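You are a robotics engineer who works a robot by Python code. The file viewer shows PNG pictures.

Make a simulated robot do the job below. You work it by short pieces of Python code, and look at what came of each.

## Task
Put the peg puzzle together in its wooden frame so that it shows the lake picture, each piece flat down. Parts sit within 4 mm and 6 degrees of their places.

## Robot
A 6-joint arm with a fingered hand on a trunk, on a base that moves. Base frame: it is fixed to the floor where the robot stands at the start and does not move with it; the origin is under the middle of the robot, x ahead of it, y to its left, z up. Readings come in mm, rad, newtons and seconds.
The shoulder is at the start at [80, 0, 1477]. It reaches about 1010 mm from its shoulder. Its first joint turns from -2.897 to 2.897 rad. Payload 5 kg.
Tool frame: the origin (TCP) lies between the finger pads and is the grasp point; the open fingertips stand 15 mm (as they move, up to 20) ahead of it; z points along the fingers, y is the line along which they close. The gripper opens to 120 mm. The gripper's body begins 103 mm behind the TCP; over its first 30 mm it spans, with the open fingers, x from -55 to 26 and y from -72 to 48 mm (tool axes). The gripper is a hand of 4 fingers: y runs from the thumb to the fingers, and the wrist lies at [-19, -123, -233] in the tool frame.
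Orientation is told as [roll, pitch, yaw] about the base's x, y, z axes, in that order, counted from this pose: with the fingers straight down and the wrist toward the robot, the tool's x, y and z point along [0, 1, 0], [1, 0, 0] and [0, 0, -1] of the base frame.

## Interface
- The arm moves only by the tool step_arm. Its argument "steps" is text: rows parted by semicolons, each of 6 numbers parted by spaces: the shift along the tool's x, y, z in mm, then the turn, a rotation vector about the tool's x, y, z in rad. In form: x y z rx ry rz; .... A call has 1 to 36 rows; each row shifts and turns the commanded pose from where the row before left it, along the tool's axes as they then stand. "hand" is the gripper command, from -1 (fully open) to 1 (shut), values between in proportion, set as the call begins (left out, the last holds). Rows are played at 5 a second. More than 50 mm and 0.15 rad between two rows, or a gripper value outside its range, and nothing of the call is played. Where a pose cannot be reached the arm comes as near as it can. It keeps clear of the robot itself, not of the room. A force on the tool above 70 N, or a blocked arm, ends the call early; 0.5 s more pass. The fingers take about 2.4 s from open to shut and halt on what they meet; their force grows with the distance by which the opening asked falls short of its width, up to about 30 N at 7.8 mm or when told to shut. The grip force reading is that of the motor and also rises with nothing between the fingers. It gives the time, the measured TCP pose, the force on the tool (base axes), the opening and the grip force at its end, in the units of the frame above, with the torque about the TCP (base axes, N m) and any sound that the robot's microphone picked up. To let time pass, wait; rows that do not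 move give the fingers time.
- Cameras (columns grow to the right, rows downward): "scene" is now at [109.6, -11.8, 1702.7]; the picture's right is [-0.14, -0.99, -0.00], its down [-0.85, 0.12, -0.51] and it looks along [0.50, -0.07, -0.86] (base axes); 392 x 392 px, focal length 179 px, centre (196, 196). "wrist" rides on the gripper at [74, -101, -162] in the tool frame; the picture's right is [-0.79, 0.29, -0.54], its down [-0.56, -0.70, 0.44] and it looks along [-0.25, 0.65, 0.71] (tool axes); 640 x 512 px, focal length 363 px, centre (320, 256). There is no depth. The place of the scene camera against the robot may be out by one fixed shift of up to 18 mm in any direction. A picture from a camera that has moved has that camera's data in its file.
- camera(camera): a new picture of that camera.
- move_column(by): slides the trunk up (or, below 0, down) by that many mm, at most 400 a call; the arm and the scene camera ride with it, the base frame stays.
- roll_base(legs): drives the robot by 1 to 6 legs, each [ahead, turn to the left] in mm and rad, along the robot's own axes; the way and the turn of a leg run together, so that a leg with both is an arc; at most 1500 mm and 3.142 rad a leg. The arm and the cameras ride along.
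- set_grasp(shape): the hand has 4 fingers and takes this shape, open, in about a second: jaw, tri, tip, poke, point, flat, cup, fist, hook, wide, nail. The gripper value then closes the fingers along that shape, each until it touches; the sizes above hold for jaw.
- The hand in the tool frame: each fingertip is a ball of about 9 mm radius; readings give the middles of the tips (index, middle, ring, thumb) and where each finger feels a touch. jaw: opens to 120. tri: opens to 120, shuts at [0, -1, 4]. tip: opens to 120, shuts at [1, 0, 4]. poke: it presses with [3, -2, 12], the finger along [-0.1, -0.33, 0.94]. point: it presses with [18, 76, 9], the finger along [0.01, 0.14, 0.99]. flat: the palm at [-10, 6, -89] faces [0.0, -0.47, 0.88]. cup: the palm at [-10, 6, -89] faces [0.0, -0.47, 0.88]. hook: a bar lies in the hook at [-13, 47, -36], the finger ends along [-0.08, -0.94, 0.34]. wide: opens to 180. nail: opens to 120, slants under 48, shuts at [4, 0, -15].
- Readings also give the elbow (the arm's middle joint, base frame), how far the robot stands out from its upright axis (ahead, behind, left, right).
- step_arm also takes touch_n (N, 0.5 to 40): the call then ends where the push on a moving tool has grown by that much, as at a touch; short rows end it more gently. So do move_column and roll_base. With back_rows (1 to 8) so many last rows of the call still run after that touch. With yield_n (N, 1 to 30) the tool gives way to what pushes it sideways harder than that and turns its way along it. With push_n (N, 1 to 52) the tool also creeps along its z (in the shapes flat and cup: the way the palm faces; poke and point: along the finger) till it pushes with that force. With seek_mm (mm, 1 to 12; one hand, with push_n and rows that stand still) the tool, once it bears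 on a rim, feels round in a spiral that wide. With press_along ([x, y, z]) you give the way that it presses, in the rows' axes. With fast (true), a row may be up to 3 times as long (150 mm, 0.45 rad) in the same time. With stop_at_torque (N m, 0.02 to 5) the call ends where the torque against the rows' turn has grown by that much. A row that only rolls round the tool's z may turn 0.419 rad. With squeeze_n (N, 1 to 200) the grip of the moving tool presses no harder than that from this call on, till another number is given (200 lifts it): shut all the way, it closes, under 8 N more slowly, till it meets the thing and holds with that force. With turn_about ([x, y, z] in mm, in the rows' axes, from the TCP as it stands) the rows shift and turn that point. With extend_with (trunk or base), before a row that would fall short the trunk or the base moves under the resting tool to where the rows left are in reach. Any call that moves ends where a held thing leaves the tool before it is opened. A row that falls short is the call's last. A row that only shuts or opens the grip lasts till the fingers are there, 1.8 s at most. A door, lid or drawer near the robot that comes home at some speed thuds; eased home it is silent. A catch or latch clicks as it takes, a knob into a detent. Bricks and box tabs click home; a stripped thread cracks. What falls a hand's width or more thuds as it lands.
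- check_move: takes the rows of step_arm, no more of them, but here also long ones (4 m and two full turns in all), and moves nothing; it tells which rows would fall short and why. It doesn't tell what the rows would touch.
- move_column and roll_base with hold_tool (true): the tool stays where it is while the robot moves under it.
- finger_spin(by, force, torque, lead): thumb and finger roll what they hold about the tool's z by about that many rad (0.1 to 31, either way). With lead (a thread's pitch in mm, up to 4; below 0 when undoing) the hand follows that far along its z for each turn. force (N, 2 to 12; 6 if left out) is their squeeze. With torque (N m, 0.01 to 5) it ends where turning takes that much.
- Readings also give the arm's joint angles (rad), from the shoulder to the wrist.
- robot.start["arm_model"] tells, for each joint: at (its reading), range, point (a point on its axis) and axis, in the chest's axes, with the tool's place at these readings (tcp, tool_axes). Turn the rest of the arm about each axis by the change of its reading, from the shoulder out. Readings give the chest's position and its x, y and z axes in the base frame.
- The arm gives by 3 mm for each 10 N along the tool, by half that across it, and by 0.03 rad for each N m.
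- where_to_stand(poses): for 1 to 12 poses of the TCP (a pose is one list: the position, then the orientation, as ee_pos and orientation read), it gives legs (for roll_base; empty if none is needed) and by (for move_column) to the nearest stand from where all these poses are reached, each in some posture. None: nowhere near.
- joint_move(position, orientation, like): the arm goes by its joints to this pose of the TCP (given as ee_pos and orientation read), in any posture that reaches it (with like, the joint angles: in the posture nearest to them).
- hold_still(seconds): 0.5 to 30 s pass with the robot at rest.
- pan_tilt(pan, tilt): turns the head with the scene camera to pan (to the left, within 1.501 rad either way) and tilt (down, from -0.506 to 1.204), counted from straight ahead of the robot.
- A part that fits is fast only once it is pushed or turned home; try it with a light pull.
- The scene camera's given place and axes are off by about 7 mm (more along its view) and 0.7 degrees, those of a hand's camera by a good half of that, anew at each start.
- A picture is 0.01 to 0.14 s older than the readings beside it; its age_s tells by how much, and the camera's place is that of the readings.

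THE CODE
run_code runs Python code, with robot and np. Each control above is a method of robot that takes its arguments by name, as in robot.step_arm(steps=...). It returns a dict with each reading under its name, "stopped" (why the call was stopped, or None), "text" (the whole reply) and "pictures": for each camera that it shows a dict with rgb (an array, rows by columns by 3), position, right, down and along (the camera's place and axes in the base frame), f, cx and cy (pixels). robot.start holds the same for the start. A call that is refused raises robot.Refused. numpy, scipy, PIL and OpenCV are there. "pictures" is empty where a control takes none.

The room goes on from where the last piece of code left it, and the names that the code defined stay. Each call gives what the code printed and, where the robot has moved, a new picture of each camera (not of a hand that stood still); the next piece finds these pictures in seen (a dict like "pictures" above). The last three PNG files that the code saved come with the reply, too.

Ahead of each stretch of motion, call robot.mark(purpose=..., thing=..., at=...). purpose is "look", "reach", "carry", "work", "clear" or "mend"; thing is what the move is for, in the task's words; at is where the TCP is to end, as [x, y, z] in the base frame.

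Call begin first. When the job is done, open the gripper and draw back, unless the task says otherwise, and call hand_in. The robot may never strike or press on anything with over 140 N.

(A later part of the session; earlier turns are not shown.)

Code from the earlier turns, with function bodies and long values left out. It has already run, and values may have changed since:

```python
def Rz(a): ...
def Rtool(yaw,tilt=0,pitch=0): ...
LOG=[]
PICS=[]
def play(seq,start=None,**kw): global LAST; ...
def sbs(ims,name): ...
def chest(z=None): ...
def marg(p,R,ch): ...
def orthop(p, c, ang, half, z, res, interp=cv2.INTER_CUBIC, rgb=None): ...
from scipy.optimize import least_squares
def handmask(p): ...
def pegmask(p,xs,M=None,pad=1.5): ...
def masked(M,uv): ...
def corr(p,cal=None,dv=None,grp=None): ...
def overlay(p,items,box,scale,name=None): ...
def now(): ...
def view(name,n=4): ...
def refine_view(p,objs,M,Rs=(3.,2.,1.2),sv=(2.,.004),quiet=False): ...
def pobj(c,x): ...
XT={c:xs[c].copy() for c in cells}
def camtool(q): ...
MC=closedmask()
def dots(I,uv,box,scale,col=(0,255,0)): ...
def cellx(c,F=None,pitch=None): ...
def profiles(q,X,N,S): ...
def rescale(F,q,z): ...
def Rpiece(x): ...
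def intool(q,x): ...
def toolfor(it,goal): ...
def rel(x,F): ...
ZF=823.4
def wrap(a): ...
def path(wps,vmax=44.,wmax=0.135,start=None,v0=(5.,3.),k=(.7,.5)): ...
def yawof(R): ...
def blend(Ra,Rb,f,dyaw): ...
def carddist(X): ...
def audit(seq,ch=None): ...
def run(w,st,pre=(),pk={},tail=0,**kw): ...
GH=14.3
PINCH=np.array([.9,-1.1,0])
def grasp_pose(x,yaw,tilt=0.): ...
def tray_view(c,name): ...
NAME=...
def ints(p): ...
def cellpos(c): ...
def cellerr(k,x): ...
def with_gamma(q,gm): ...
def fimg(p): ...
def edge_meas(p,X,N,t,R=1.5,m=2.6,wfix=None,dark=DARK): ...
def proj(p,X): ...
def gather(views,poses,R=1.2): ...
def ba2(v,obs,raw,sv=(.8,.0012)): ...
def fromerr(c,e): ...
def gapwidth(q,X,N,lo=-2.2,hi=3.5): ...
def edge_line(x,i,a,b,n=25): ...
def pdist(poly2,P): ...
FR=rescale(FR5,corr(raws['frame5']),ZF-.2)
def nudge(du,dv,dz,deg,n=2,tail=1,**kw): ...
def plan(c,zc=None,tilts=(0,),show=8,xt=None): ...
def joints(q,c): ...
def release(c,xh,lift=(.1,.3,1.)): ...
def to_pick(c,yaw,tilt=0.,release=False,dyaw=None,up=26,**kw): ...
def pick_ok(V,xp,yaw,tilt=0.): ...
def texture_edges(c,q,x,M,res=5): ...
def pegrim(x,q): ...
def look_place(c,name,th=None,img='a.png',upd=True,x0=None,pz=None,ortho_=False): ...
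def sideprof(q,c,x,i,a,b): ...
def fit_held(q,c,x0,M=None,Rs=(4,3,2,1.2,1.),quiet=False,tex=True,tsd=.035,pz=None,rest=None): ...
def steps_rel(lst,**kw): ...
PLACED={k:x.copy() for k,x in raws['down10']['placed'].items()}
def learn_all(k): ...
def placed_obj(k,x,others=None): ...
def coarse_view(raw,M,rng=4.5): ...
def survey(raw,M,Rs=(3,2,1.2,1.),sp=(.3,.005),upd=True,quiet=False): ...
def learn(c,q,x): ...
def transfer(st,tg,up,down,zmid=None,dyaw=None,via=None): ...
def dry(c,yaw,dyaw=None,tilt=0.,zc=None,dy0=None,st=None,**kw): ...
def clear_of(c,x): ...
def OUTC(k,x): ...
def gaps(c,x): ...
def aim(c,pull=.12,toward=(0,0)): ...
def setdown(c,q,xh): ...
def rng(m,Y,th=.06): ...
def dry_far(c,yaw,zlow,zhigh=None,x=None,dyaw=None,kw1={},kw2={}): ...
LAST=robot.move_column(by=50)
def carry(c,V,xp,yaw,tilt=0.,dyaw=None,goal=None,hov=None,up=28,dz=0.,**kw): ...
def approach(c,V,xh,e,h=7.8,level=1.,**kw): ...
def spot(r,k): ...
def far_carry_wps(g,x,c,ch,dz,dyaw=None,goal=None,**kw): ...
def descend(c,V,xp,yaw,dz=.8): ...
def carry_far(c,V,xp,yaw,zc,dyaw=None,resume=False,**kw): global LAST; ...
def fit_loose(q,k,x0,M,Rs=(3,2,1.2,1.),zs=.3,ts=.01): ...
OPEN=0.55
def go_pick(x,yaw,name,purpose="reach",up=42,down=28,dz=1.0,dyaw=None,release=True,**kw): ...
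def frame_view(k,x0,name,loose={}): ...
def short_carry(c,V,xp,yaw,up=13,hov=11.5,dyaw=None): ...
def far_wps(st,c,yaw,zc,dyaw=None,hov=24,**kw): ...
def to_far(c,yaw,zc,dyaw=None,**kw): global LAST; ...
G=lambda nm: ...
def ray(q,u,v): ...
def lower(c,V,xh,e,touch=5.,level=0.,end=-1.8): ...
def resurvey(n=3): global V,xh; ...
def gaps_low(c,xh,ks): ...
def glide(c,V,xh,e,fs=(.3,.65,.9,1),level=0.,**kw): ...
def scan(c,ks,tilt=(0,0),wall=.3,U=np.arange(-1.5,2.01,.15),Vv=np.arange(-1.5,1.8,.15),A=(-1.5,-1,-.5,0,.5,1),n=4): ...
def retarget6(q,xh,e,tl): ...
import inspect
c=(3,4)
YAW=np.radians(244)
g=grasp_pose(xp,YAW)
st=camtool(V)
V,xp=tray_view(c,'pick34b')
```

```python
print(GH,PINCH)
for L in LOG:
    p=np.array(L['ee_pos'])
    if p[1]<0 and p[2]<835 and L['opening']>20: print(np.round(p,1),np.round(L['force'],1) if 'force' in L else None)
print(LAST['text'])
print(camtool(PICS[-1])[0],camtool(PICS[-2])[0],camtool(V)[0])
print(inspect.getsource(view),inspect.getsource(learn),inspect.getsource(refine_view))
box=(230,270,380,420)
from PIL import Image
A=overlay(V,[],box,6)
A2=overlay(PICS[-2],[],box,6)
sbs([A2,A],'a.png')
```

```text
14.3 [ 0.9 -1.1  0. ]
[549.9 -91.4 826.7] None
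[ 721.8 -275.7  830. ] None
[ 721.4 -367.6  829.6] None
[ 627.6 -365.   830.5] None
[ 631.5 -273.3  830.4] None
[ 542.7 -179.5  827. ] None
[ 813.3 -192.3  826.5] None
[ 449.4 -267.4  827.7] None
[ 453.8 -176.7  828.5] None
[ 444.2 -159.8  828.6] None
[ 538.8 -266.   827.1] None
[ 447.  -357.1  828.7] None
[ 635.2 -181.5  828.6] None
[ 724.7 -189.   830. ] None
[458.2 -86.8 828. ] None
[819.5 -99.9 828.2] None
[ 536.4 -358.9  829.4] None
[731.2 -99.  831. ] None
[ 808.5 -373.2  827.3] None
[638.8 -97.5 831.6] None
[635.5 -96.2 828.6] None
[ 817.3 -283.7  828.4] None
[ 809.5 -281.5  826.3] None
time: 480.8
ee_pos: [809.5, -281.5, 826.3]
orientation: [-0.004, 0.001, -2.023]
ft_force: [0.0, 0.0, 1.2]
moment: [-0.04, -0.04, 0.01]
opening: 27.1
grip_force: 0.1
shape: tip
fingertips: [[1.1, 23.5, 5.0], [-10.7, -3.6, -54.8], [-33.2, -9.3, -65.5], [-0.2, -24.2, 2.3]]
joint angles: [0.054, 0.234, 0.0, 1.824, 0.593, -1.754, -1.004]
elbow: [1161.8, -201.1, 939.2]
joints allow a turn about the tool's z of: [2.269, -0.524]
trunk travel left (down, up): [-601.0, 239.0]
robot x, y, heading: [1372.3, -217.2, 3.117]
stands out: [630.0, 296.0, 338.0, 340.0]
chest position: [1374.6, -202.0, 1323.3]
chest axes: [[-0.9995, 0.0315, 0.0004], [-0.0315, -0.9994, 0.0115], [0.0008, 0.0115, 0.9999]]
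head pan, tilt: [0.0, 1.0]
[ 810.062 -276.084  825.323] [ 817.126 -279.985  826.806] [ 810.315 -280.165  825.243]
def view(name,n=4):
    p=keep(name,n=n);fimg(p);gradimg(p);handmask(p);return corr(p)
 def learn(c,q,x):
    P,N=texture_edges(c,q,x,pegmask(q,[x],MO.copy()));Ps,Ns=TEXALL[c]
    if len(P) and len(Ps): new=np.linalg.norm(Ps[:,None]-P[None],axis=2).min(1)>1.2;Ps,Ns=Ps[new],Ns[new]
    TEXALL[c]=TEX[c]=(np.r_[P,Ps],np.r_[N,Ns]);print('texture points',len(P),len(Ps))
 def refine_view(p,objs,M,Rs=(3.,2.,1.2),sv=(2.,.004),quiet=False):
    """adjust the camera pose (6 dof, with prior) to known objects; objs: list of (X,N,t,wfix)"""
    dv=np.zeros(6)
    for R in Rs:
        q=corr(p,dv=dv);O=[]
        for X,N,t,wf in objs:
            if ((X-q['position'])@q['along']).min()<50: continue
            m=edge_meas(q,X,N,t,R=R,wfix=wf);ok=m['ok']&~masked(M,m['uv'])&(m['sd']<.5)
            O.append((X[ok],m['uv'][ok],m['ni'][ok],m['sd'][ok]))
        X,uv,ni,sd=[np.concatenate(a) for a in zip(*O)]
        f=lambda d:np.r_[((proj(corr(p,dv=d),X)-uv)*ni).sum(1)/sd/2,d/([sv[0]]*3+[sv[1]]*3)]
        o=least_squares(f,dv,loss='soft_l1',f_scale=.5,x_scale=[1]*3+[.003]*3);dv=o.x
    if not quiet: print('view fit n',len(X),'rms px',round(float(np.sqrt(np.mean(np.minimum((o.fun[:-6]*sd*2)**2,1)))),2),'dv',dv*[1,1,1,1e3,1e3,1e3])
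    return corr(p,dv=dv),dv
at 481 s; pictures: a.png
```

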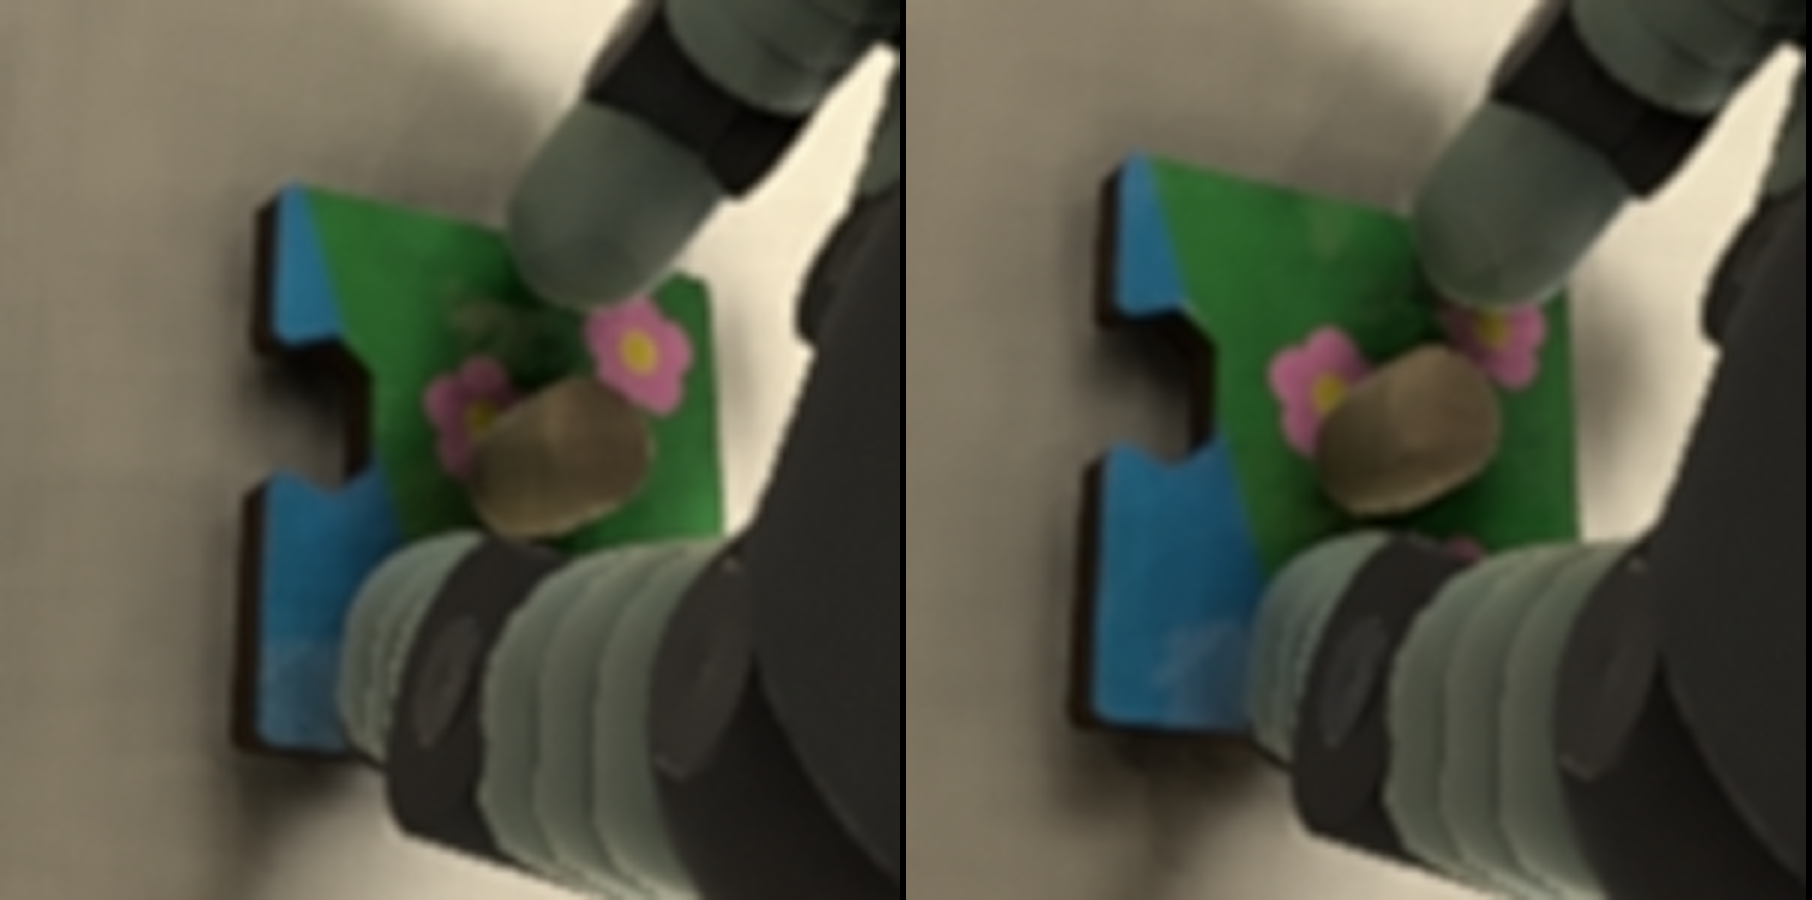

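```python
dv1=np.array([-0.207,-0.862,-1.918,.539e-3,-.725e-3,-.785e-3])
Vb=corr(PICS[-1],dv=dv1);xb=XT[c].copy()
tp,tR=camtool(Vb);print(tR.T@(xb[:3]-tp),pick_ok(Vb,xb,YAW))
X,N,t,wf=pobj(c,xb);X2=pobj(c,xp)[0]
Va=corr(PICS[-2],dv=dv1)
box=(240,280,370,410)
sbs([dots(overlay(Va,[],box,5),proj(Va,X),box,5,(255,0,0)),dots(overlay(Vb,[],box,5),proj(Vb,X),box,5,(255,0,0)),dots(overlay(V,[],box,5),proj(V,X2),box,5,(255,0,0))],'a.png')
```

```text
grasp correction [ 0.113 -2.367  1.686]
[ 2.092  1.001 12.604] True
at 481 s; pictures: a.png
```

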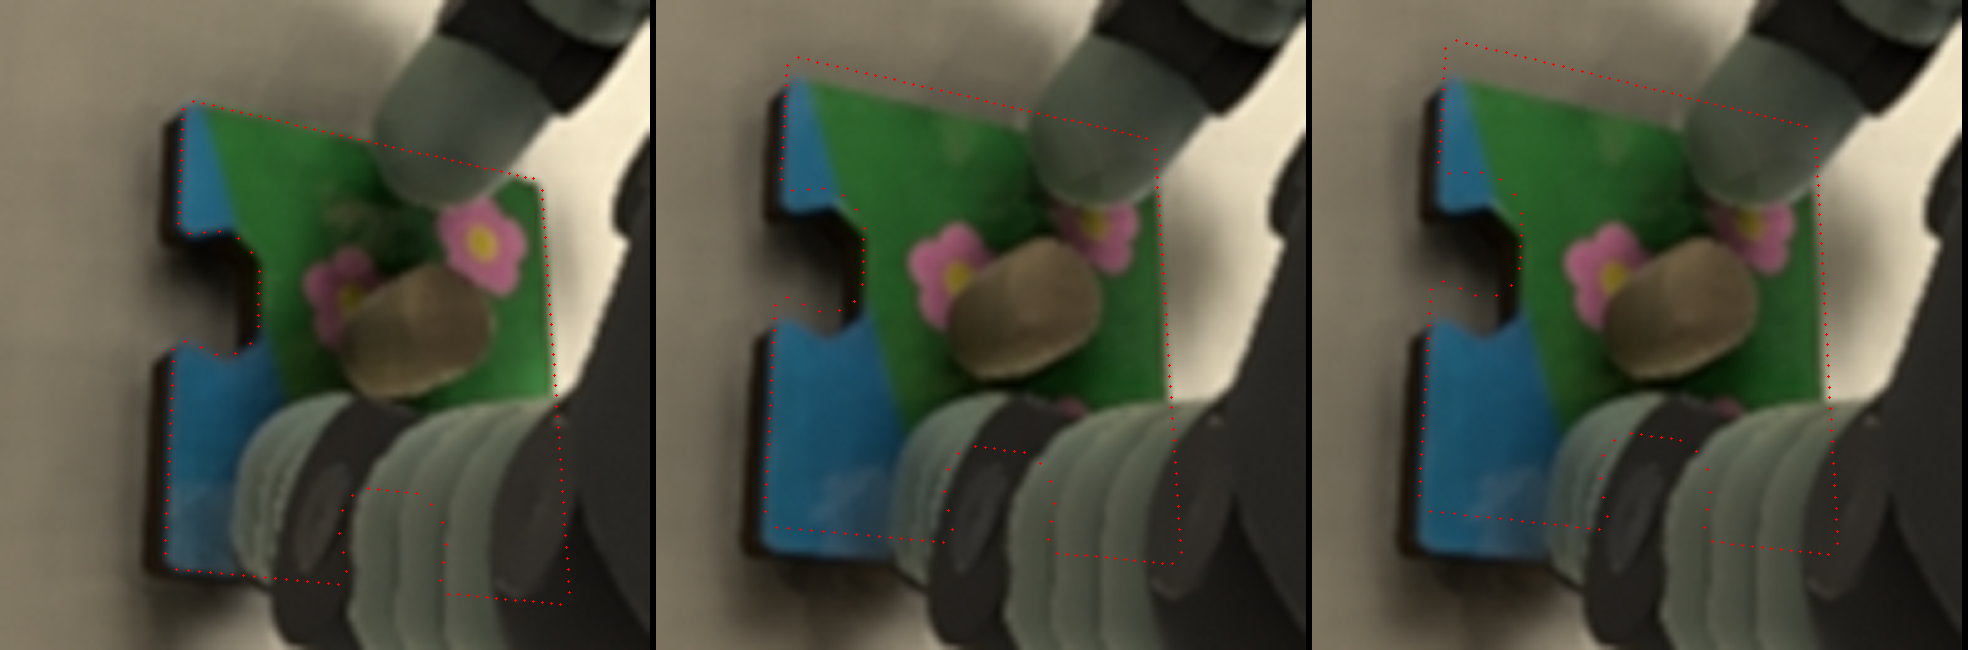

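```python
raw=PICS[-1]
M=pegmask(Vb,[XT[c]],handmask(Vb)|MC)
def refit(raw,dv0,sv=(2.,.0015),Rs=(3,2,1.2,1.2)):
    dv=dv0.copy();X0,N0,t0,wf=pobj(c,XT[c])
    for R in Rs:
        q=corr(raw,dv=dv);M=pegmask(q,[XT[c]],handmask(q)|MC)
        m=edge_meas(q,X0,N0,t0,R=R,wfix=wf);ok=m['ok']&~masked(M,m['uv'])&(m['sd']<.5)
        X,uv,ni,sd=X0[ok],m['uv'][ok],m['ni'][ok],m['sd'][ok]
        f=lambda d:np.r_[((proj(corr(raw,dv=d),X)-uv)*ni).sum(1)/sd/2,(d-dv0)/([sv[0]]*3+[sv[1]]*3)]
        o=least_squares(f,dv,loss='soft_l1',f_scale=.5,x_scale=[1]*3+[.003]*3);dv=o.x
    print(len(X),np.sqrt(np.mean(np.minimum((o.fun[:-6]*sd*2)**2,1))),dv*[1,1,1,1e3,1e3,1e3]);return corr(raw,dv=dv)
best=None
for d in ([0,-2.6,0],[0,-2,1.5]):
    q=refit(raw,dv1+np.r_[d,0,0,0]);tp,tR=camtool(q);print(tR.T@(XT[c][:3]-tp));pick_ok(q,XT[c],YAW)
sbs([dots(overlay(q,[],box,6),proj(q,X),box,6,(255,0,0))],'a.png')
```

```text
76 0.2799782916586541 [-0.058 -3.211 -2.198  0.789 -1.464 -5.867]
[ 0.903 -0.546 13.98 ]
grasp correction [-0.311 -0.413  0.316]
76 0.28053611939633566 [-0.059 -3.178 -2.151  0.887 -1.475 -5.768]
[ 0.917 -0.57  13.933]
grasp correction [-0.287 -0.4    0.363]
at 481 s; pictures: a.png
```

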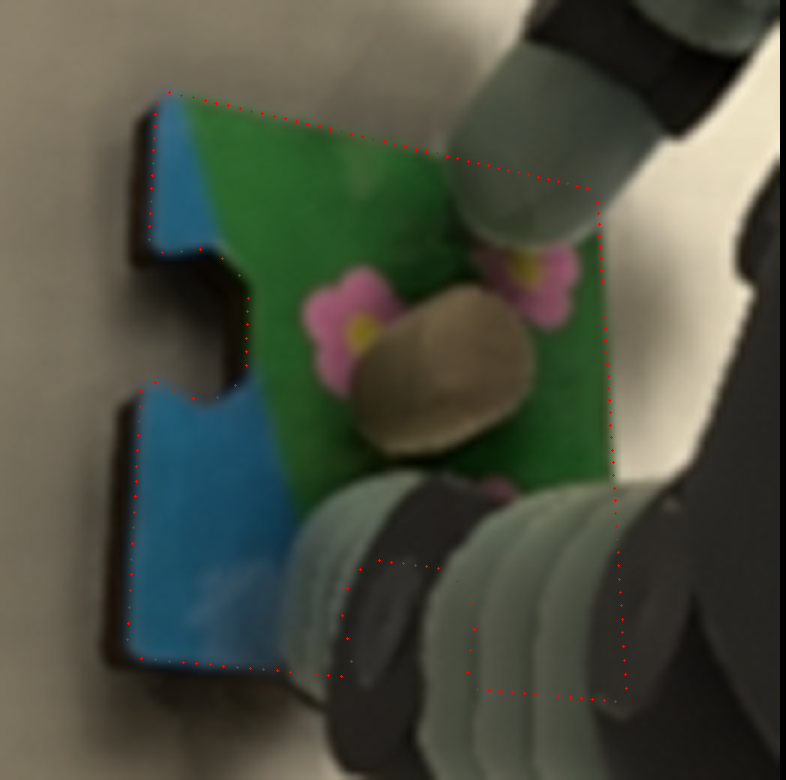

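```python
V=q;xp=XT[c].copy()
it=carry(c,V,xp,YAW,dyaw=-np.pi)
V,xh=look_place(c,'hov34')
print(np.degrees(xh[4:6]))
```

```text
texture points 27 202
rows 32 margin 0.19 q5 1.81 D 644 elbow z 920 card 203 max dq 0.14
t 488.2 pos [980.4, 403.7, 847.2] ori [-0.01, 0.004, 1.135] F [0.8, 0.3, -0.9] open 6.6 grip 9.9 stopped None q [0.916, 0.611, 0.0, 1.29, -0.562, -1.55, 0.965] chestz 1323.3
err [ 3.292 -0.424 -3.35  -9.018 -8.542 -8.347] lean [0.0005, 0.0119]
dv [ 0.058 -1.295 -0.236 -0.649 -1.63  -2.045] frame {6: (18, 0.36), 7: (73, 0.33)}
   (0, 4) n 70 rms 0.29 off [0.353 0.977 0.124] moved [0.077 0.033]
   (1, 3) n 106 rms 0.37 off [-0.014  0.826 -0.559] moved [-0.131 -0.094]
   (1, 4) n 280 rms 0.23 off [ 0.314  0.319 -0.652] moved [0.05  0.033]
   (2, 3) n 158 rms 0.33 off [-1.265  0.221 -0.712] moved [-0.05 -0.1 ]
   (3, 3) n 163 rms 0.20 off [-1.16   0.006  0.068] moved [-0.1    0.203]
   (2, 4) n 292 rms 0.26 off [-0.181 -0.273 -0.483] moved [ 0.074 -0.205]
held n 162 67 rms px 0.21 tilt [-2.041  0.573] sd [0.209 0.147 0.394] [0.172 0.343 0.39 ]
HELD off [-0.242 -1.689  9.82   2.622] in tool [ 1.705 -2.185 13.524]
[-2.041  0.573]
at 488 s; pictures: scene, wrist, a.png
```

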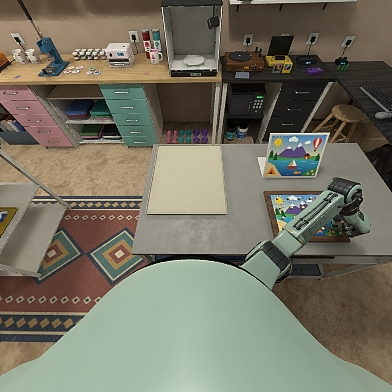

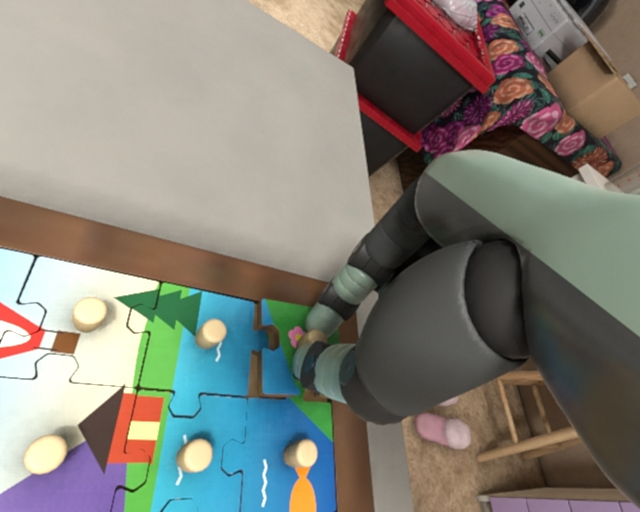

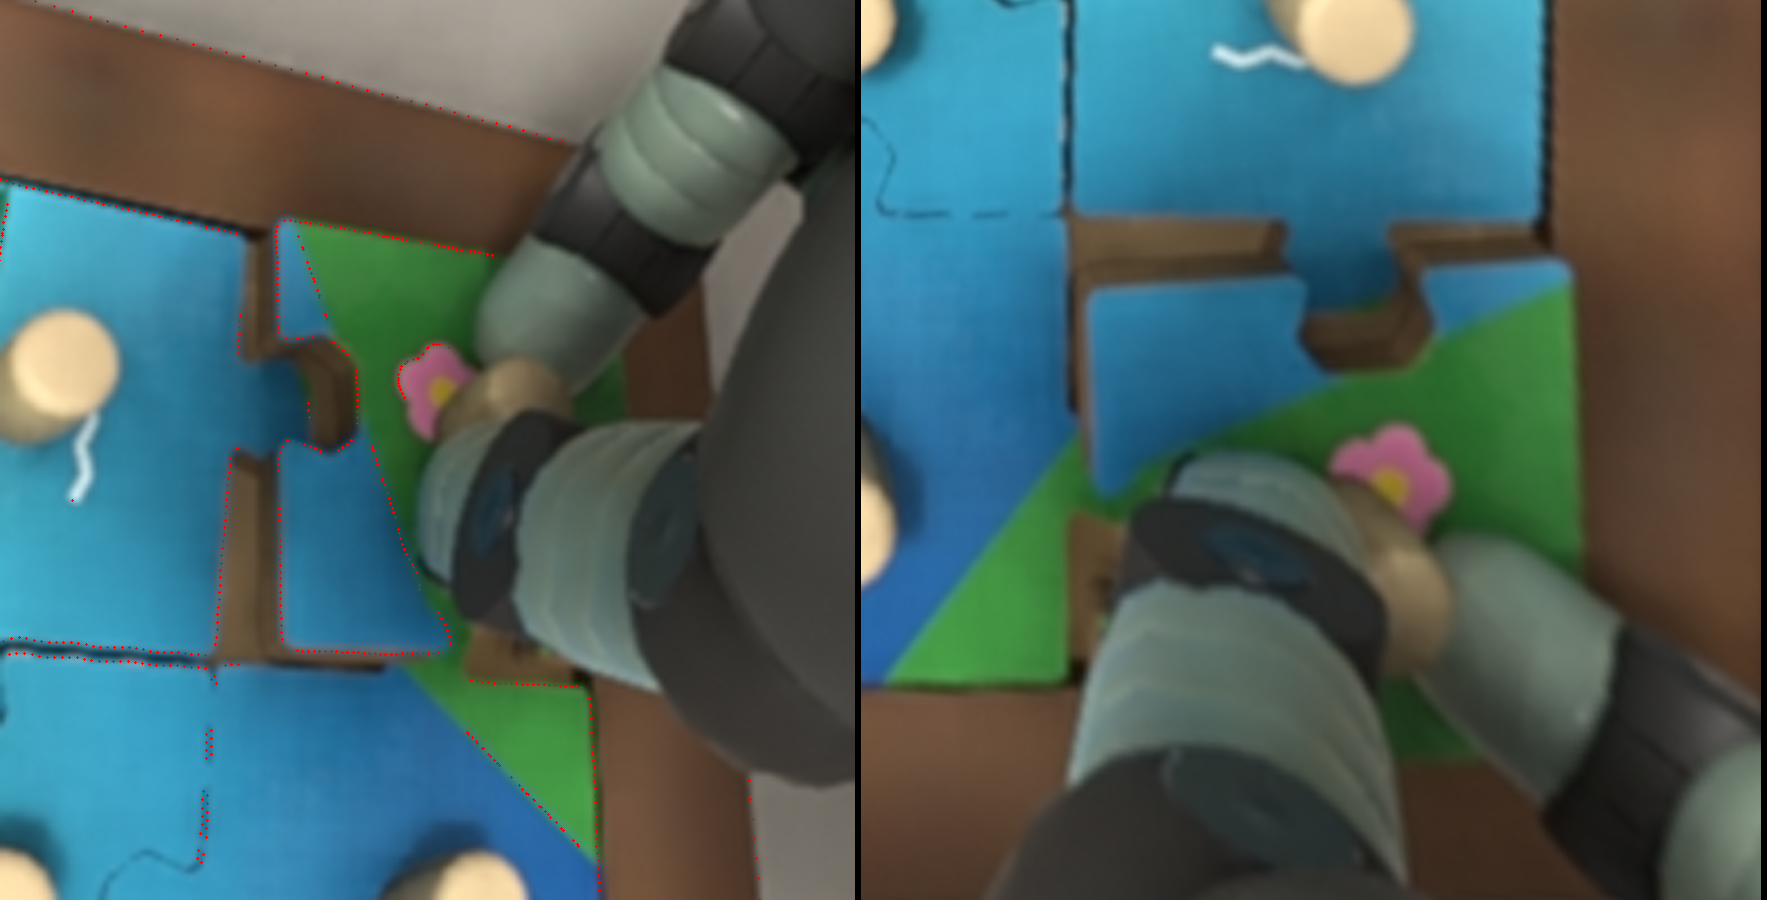

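```python
scan(c,[(2,4),(3,3)],A=(-1.5,-1,-.5,0,.5,1))
E=np.array([-0.7,-0.25,0,-0.3])
approach(c,V,xh,E,h=7.6,level=1)
V,xh=look_place(c,'near34')
print(np.degrees(xh[4:6]),gaps_low(c,xh,[(2,4),(3,3),'wall']))
```

```text
[(2, 4), (3, 3)] (np.float64(0.24), np.float64(-0.75), np.float64(-0.15), -0.5, [0.68, 0.28, 0.24])
[(2, 4), (3, 3)] (np.float64(0.23), np.float64(-0.9), np.float64(-0.3), -1, [0.3, 0.26, 0.23])
[(2, 4), (3, 3)] (np.float64(0.2), np.float64(-0.6), np.float64(-0.15), -0.5, [0.68, 0.37, 0.2])
[(2, 4), (3, 3)] (np.float64(0.19), np.float64(-0.75), np.float64(-0.3), -1, [0.3, 0.27, 0.19])
t 489.3 pos [979.3, 403.5, 844.4] ori [0.001, -0.028, 1.089] F [0.1, 0.6, -0.3] open 6.6 grip 10.3 stopped None q [0.897, 0.607, 0.0, 1.276, -0.606, -1.545, 1.037] chestz 1323.3
dv [ 0.591 -1.215  0.102 -0.739 -1.183 -1.754] frame {6: (18, 0.44), 7: (72, 0.39)}
   (0, 4) n 71 rms 0.29 off [0.35  0.988 0.137] moved [-0.011 -0.003]
   (1, 3) n 97 rms 0.40 off [-0.06   0.903 -0.47 ] moved [-0.078 -0.043]
   (1, 4) n 286 rms 0.25 off [ 0.344  0.352 -0.647] moved [-0.031  0.032]
   (2, 3) n 149 rms 0.30 off [-1.316  0.232 -0.797] moved [-0.012 -0.05 ]
   (3, 3) n 140 rms 0.19 off [-1.308 -0.04  -0.143] moved [ 0.041 -0.15 ]
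   (2, 4) n 252 rms 0.28 off [-0.118 -0.261 -0.417] moved [-0.009  0.063]
held n 161 67 rms px 0.21 tilt [-0.063  0.35 ] sd [0.233 0.164 0.41 ] [0.172 0.341 0.389]
HELD off [-0.365  0.533  6.855 -0.122] in tool [ 1.649 -2.066 13.714]
[-0.063  0.35 ] {(2, 4): -0.45, (3, 3): -0.58, 'wall': 1.12}
at 489 s; pictures: scene, wrist, a.png
```

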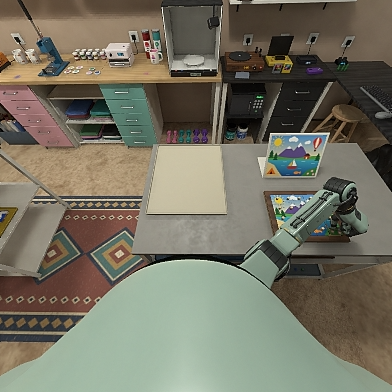

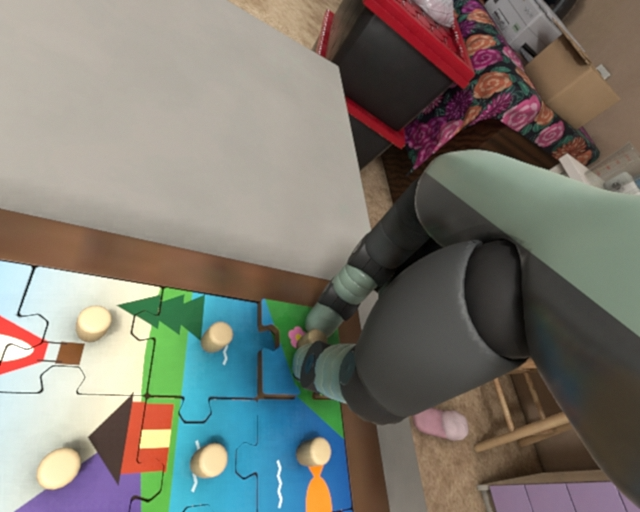

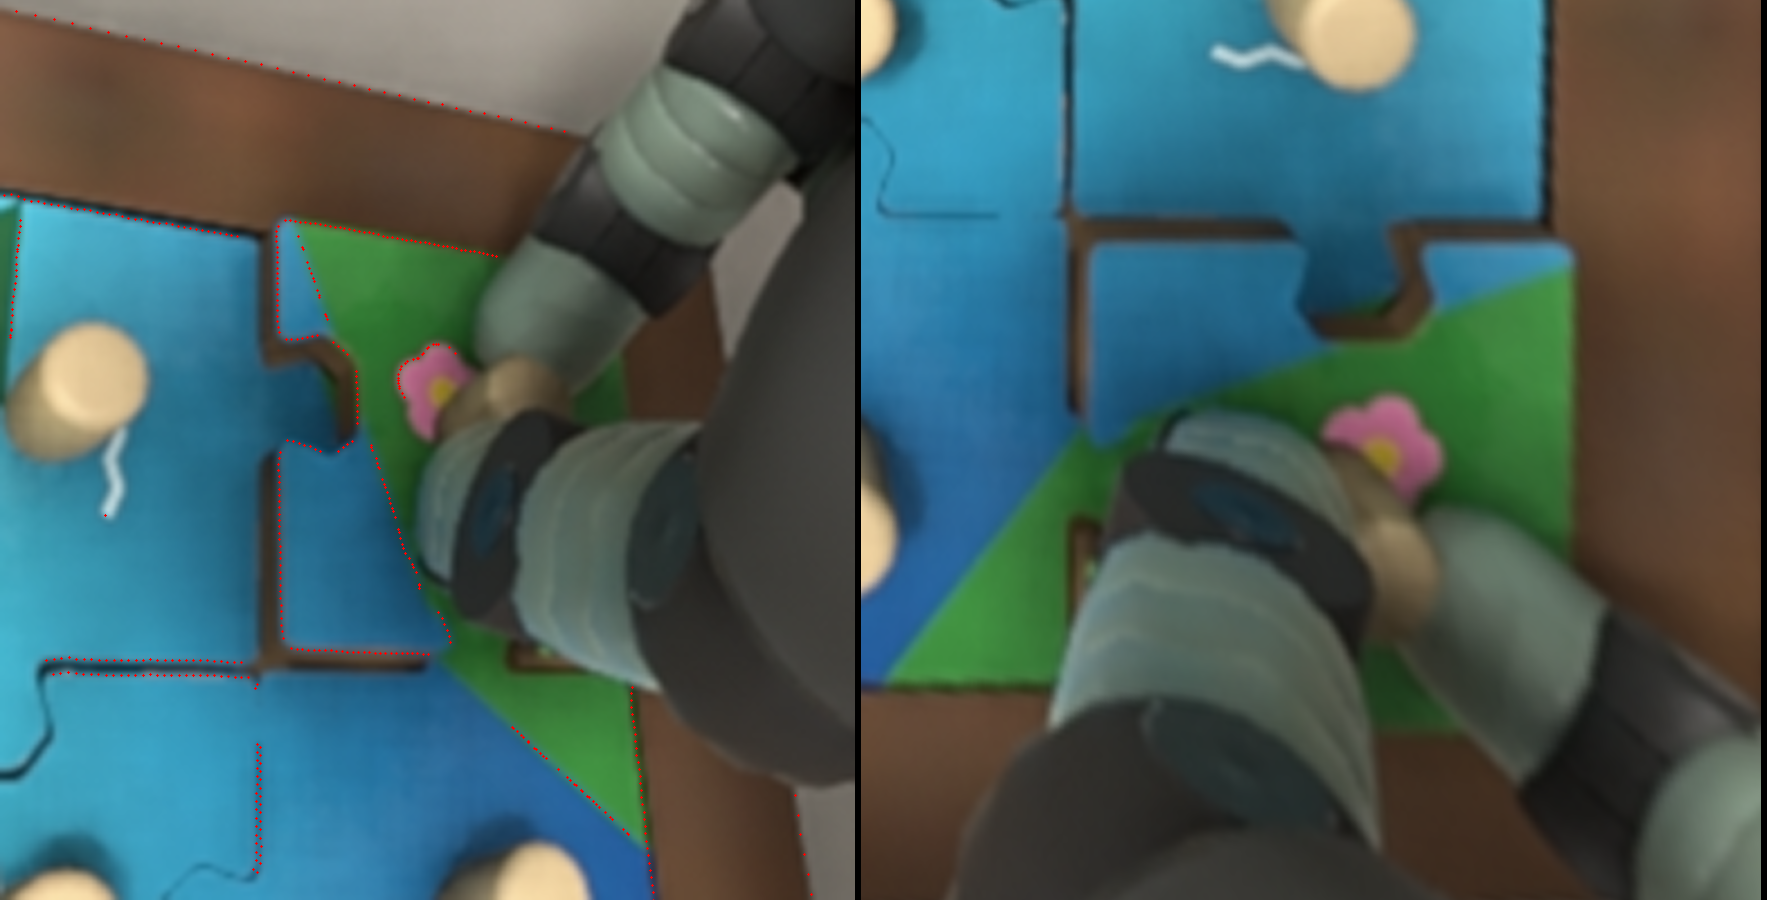

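```python
E=np.array([-0.8,-0.25,0,-0.5])
lower(c,V,xh,E,touch=5,level=0,end=-1.5)
V,xh=look_place(c,'in34')
print(np.degrees(xh[4:6]),gaps_low(c,xh,[(2,4),(3,3),'wall']))
```

```text
t 491.3 pos [980.0, 402.7, 836.0] ori [0.001, -0.028, 1.08] F [0.5, -0.9, 0.8] open 6.1 grip 10.4 stopped None q [0.897, 0.604, 0.0, 1.258, -0.607, -1.534, 1.054] chestz 1323.4
of 9 rows
dv [ 0.916 -0.973 -0.162 -1.202 -2.147 -2.189] frame {6: (17, 0.26), 7: (72, 0.43)}
   (0, 4) n 60 rms 0.27 off [0.368 0.975 0.188] moved [0.014 0.018]
   (1, 3) n 85 rms 0.41 off [-0.02   0.845 -0.426] moved [0.059 0.038]
   (1, 4) n 268 rms 0.37 off [ 0.382  0.367 -0.589] moved [-0.014  0.038]
   (2, 3) n 145 rms 0.29 off [-1.254  0.257 -0.842] moved [-0.023  0.063]
   (3, 3) n 141 rms 0.17 off [-1.479 -0.125 -0.279] moved [ 0.078 -0.174]
   (2, 4) n 246 rms 0.37 off [-0.311  0.113 -0.399] moved [-0.381 -0.179]
held n 53 66 rms px 0.21 tilt [0.547 0.882] sd [0.323 0.226 0.545] [0.478 0.563 0.935]
HELD off [-0.974 -0.593 -0.376  0.93 ] in tool [ 1.549 -2.213 13.596]
[0.547 0.882] {(2, 4): -0.56, (3, 3): -0.4, 'wall': -0.17}
at 491 s; pictures: scene, wrist, a.png
```

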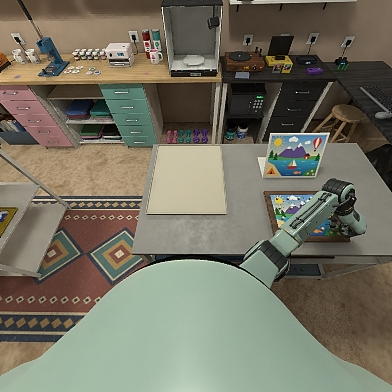

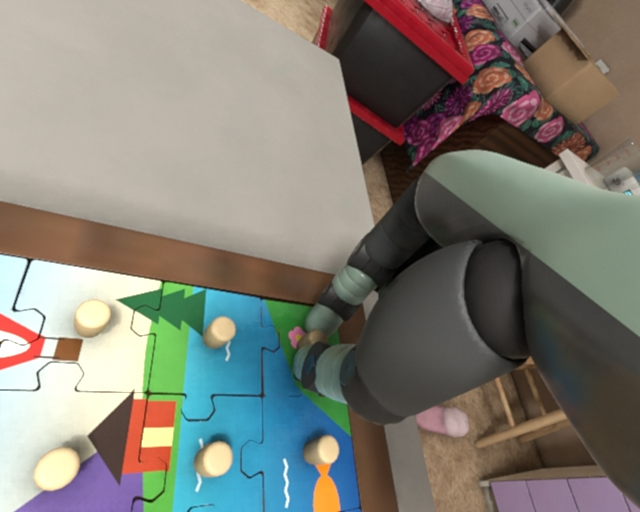

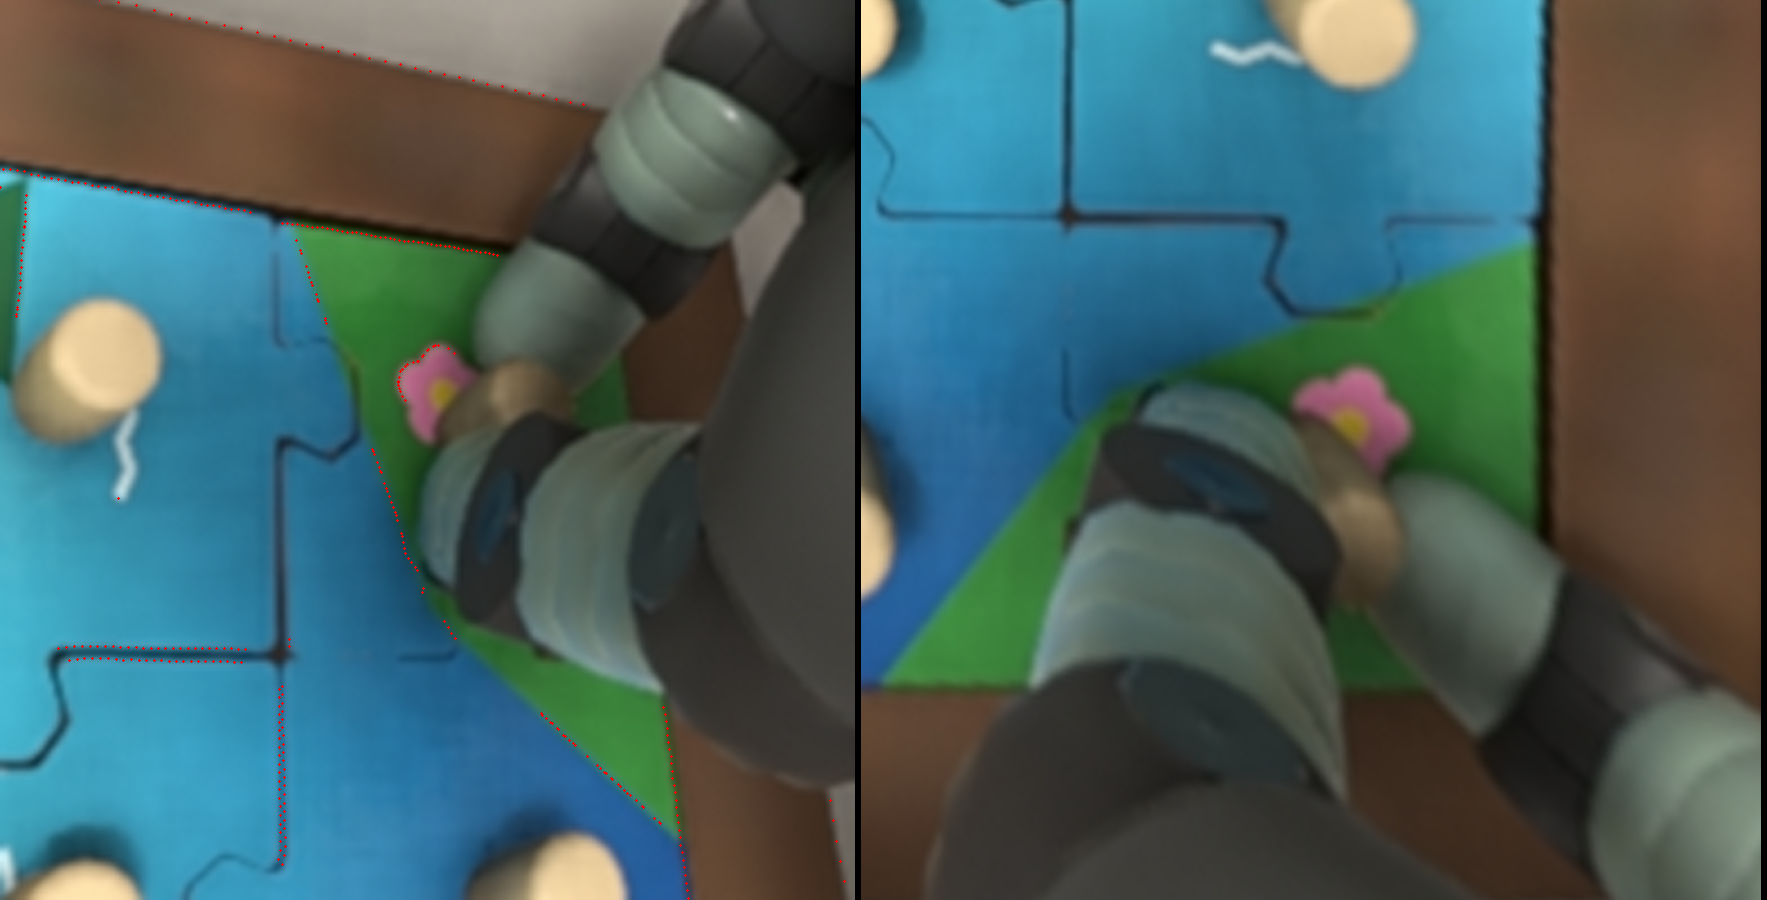

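```python
x=np.array(xh[:4]);x[2]=ZF;PLACED[c]=x
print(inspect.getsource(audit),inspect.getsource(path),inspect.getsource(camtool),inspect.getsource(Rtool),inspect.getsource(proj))
st=now();print(st[0],np.degrees(yawof(st[1])))
cam_t=st[1].T@(V['position']-camtool(V)[0]);cam_R=camtool(V)[1].T@np.c_[V['right'],V['down'],V['along']]
HM=handmask(PICS[-3]) if False else handmask(Va)
import cv2
HMd=cv2.dilate(HM.astype(np.uint8),np.ones((15,15),np.uint8))>0
uu,vv=np.meshgrid(np.linspace(-140,140,15),np.linspace(-114,114,13))
PP=np.c_[uu.ravel(),vv.ravel(),np.zeros(uu.size)]@Rz(FR['th']).T+[FR['x'],FR['y'],ZF]
print(PP.min(0),PP.max(0))
cen=np.mean([cellx(k)[:3] for k in PLACED],0);print(cen,len(PLACED))
PP=np.c_[uu.ravel(),vv.ravel(),np.zeros(uu.size)]@Rz(FR['th']).T+cen
res=[]
for yaw in (50,62,75,90,105):
  R=Rtool(np.radians(yaw),0.)
  for z in (960,990,1020,1050,1080):
    for xx in range(850,1120,25):
      for yy in range(200,560,25):
        p=np.array([xx,yy,z],float);C=p+R@cam_t;Q=(PP-C)@(R@cam_R)
        if Q[:,2].min()<50: continue
        uv=Q[:,:2]/Q[:,2:]*363+[320,256]
        if uv[:,0].min()<4 or uv[:,0].max()>636 or uv[:,1].min()<4 or uv[:,1].max()>508: continue
        if HMd[uv[:,1].astype(int),uv[:,0].astype(int)].any(): continue
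        res.append((round(float(np.mean(363/Q[:,2])),3),yaw,xx,yy,z))
res.sort(reverse=True);print(len(res));[print(r) for r in res[:30]]
```

```text
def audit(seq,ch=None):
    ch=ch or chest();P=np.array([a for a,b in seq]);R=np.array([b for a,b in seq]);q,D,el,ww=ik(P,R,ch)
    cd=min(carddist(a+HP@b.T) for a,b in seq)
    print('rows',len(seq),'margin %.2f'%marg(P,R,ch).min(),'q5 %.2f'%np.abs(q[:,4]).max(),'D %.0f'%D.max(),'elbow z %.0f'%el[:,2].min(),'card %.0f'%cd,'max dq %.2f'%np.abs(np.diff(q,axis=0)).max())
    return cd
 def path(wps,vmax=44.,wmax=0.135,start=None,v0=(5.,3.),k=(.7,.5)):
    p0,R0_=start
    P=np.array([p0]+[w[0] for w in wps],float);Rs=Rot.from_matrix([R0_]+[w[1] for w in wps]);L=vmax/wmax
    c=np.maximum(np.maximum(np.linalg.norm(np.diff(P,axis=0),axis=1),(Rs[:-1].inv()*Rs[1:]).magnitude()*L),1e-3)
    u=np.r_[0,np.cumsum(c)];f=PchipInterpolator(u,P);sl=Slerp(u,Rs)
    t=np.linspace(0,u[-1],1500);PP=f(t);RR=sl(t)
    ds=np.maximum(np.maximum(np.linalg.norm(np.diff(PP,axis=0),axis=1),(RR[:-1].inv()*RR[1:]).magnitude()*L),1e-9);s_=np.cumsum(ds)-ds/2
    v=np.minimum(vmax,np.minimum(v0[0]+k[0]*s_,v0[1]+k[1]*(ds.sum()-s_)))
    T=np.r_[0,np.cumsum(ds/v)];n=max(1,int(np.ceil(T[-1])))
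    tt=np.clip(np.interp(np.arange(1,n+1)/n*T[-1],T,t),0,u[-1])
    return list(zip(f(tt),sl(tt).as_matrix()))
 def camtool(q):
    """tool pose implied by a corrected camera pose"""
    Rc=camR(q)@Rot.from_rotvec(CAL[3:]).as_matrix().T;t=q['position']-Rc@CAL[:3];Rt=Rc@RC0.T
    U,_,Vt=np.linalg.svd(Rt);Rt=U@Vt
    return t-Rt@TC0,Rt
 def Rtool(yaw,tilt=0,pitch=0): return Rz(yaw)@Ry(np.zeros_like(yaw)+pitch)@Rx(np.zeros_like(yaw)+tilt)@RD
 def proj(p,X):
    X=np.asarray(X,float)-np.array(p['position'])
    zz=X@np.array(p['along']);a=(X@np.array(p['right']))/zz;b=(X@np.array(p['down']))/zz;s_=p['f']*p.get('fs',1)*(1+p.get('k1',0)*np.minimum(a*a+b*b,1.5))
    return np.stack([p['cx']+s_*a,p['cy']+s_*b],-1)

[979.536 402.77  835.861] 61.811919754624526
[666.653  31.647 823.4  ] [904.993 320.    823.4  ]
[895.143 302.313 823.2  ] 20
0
at 491 s; pictures: none, as the robot has not moved
```

```python
print(HM.shape,HM.mean(),cam_t)
Image.fromarray((HMd*255).astype(np.uint8)).save('m.png')
uu,vv=np.meshgrid(np.linspace(-133,133,15),np.linspace(-107,107,13))
PP=np.c_[uu.ravel(),vv.ravel(),np.zeros(uu.size)]@Rz(FR['th']).T+cen
cam_t=camtool(V)[1].T@(V['position']-camtool(V)[0])
res=[]
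for yaw in (30,45,62,80,100,120,140):
 for tilt in (-.3,0,.3):
  for pitch in (-.3,0,.3):
   R=Rtool(np.radians(yaw),tilt,pitch);RC=R@cam_R
   for z in (960,1000,1040,1080,1120):
    for xx in range(800,1160,40):
      for yy in range(100,620,40):
        p=np.array([xx,yy,z],float);C=p+R@cam_t;Q=(PP-C)@RC
        if Q[:,2].min()<50: continue
        uv=Q[:,:2]/Q[:,2:]*363+[320,256]
        if uv[:,0].min()<4 or uv[:,0].max()>636 or uv[:,1].min()<4 or uv[:,1].max()>508: continue
        if HMd[uv[:,1].astype(int),uv[:,0].astype(int)].any(): continue
        res.append((round(float(np.mean(363/Q[:,2])),3),yaw,tilt,pitch,xx,yy,z))
res.sort(reverse=True);print(len(res));[print(r) for r in res[:25]]
print([r for r in res if r[2]==0 and r[3]==0][:15])
```

```text
(512, 640) 0.2450103759765625 [  74.451  -98.366 -161.519]
1273
(1.204, 45, -0.3, 0, 880, 180, 960)
(1.104, 45, -0.3, -0.3, 840, 140, 960)
(1.07, 45, -0.3, 0.3, 880, 220, 1000)
(1.06, 62, -0.3, 0, 880, 140, 960)
(1.052, 45, -0.3, 0.3, 920, 300, 1040)
(1.052, 45, -0.3, 0.3, 920, 260, 1040)
(1.039, 80, -0.3, 0, 920, 140, 960)
(1.035, 100, 0, 0.3, 1000, 180, 960)
(1.033, 62, -0.3, -0.3, 880, 100, 960)
(1.031, 120, 0, 0.3, 1080, 220, 960)
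(1.031, 62, -0.3, 0, 880, 180, 1000)
(1.028, 62, 0, 0.3, 960, 180, 1000)
(1.026, 62, 0.3, 0.3, 1000, 140, 960)
(1.025, 140, -0.3, -0.3, 1040, 220, 960)
(1.025, 120, -0.3, 0.3, 1040, 220, 1000)
(1.023, 45, 0.3, 0.3, 960, 100, 960)
(1.016, 140, -0.3, 0, 1040, 260, 1000)
(1.015, 120, -0.3, 0, 1040, 180, 960)
(1.015, 62, -0.3, -0.3, 840, 180, 1000)
(1.013, 80, 0, 0.3, 960, 220, 1000)
(1.013, 45, -0.3, 0, 840, 180, 1000)
(1.009, 100, 0.3, 0.3, 1040, 220, 960)
(1.007, 80, -0.3, 0.3, 920, 180, 1000)
(1.006, 140, 0, 0.3, 1080, 340, 1000)
(1.004, 80, 0, 0, 960, 140, 960)
[(1.004, 80, 0, 0, 960, 140, 960), (0.992, 140, 0, 0, 1120, 300, 960), (0.985, 62, 0, 0, 920, 100, 960), (0.971, 45, 0, 0, 880, 140, 1000), (0.959, 30, 0, 0, 800, 100, 960), (0.955, 100, 0, 0, 1040, 140, 960), (0.942, 100, 0, 0, 1000, 140, 960), (0.941, 45, 0, 0, 880, 100, 1000), (0.939, 80, 0, 0, 960, 100, 960), (0.933, 62, 0, 0, 920, 180, 1040), (0.929, 80, 0, 0, 960, 140, 1000), (0.919, 140, 0, 0, 1120, 300, 1000), (0.917, 140, 0, 0, 1040, 300, 1040), (0.913, 120, 0, 0, 1120, 180, 960), (0.913, 62, 0, 0, 920, 100, 1000)]
at 491 s; pictures: m.png
```

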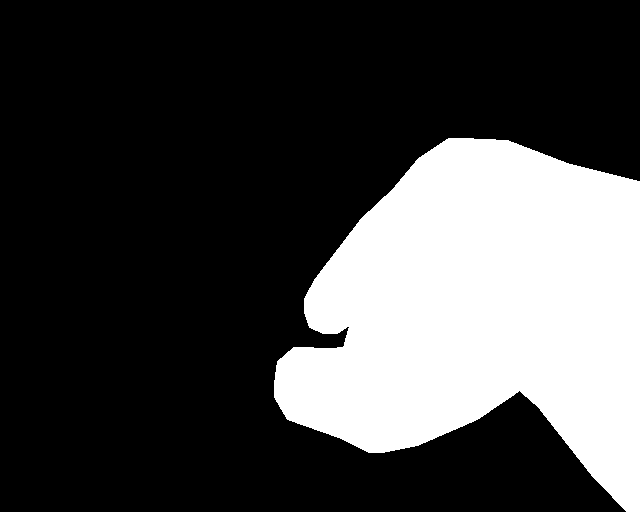

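```python
st=now();tg=(np.array([955.,138.,965.]),Rtool(np.radians(78),0.))
w=[(st[0]+[0,0,42],st[1]),(np.array([972.,320.,930.]),blend(st[1],tg[1],.35,wrap(yawof(tg[1])-yawof(st[1])))),tg]
pre=[(st[0]+[0,0,h],st[1]) for h in(.05,.1,.3,.8)]
seq=pre+path(w,start=pre[-1],v0=(4.,3.),k=(.55,.5))
print(np.round([a for a,b in seq]))
audit(seq)
robot.mark(purpose="clear",thing="flowers piece",at=ints(tg[0]))
run(w,st,pre=pre,pk=dict(v0=(4.,3.),k=(.55,.5)),hand=OPEN)
Vf=view('final',8)
sbs([orthop(Vf,cen,FR['th'],160,ZF,4)],'a.png')
```

```text
[[980. 403. 836.]
 [980. 403. 836.]
 [980. 403. 836.]
 [980. 403. 837.]
 [980. 403. 842.]
 [980. 403. 851.]
 [980. 403. 866.]
 [979. 397. 891.]
 [976. 364. 913.]
 [972. 324. 929.]
 [969. 283. 942.]
 [965. 241. 952.]
 [961. 201. 960.]
 [958. 174. 963.]
 [957. 158. 964.]
 [956. 148. 965.]
 [955. 142. 965.]
 [955. 138. 965.]]
rows 18 margin -0.10 q5 2.10 D 652 elbow z 951 card 235 max dq 0.16
rows 18 margin -0.10 q5 2.10 D 652 elbow z 951 card 235 max dq 0.16
Traceback (most recent call last):
  File "code203", line 8, in <module>
    run(w,st,pre=pre,pk=dict(v0=(4.,3.),k=(.55,.5)),hand=OPEN)
    ~~~^^^^^^^^^^^^^^^^^^^^^^^^^^^^^^^^^^^^^^^^^^^^^^^^^^^^^^^
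  File "code49", line 49, in run
    c=robot.check_move(steps=rtxt(rows_from(*st,seq)))['text'];assert c.startswith('every'),c
                                                                      ~~~~~~~~~~~~^^^^^^^^^
AssertionError: would fall short: row 14, 15, 17 (row 14: joint 5 at its end (1 is at the shoulder); short by 20.0 mm and 0.017 rad; the last pose is in reach with the trunk moved by 50.0 mm; with extend_with the robot looks for a place from which the rows are in reach)
fingertips at the last pose, as now bent (base frame): [[955.0, 147.0, 958.0], [964.0, 131.0, 1032.0], [985.0, 125.0, 1041.0], [951.0, 122.0, 960.0]]
at 491 s; pictures: scene, wrist
```

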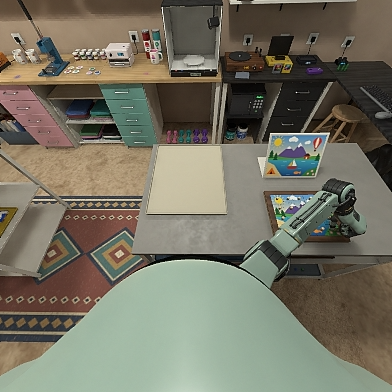

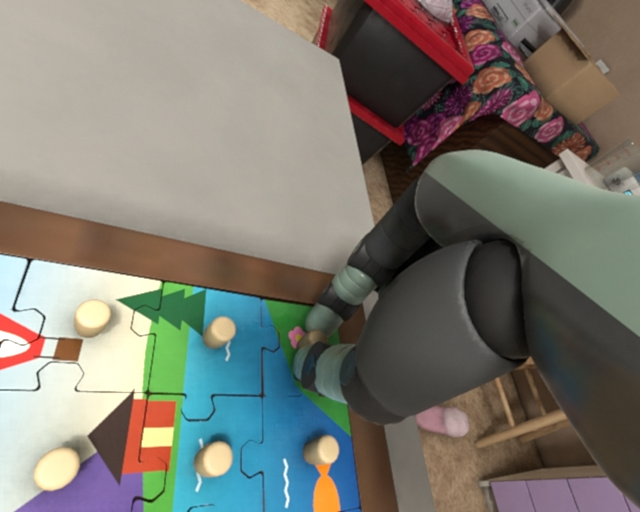

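```python
ch=chest();ok=[]
P_=np.array([r[4:7] for r in res],float);R_=np.array([Rtool(np.radians(r[1]),r[2],r[3]) for r in res])
mg=marg(P_,R_,ch)
for r,m in zip(res,mg):
    if m>.12: ok.append(r+(round(float(m),2),))
print(len(ok));[print(o) for o in ok[:25]]
```

```text
11
(1.025, 140, -0.3, -0.3, 1040, 220, 960, 0.17)
(0.986, 140, -0.3, -0.3, 1080, 220, 960, 0.12)
(0.974, 140, -0.3, -0.3, 1000, 220, 1040, 0.12)
(0.941, 100, -0.3, -0.3, 920, 140, 1000, 0.15)
(0.94, 100, 0.3, 0, 1040, 180, 960, 0.14)
(0.922, 100, -0.3, -0.3, 960, 100, 960, 0.15)
(0.901, 120, -0.3, -0.3, 960, 140, 1000, 0.18)
(0.881, 140, 0, -0.3, 1120, 260, 1000, 0.26)
(0.867, 120, -0.3, -0.3, 960, 140, 1040, 0.13)
(0.84, 140, 0, -0.3, 1120, 260, 1040, 0.18)
(0.8, 140, 0.3, 0.3, 1000, 460, 1120, 0.13)
at 491 s; pictures: none, as the robot has not moved
```

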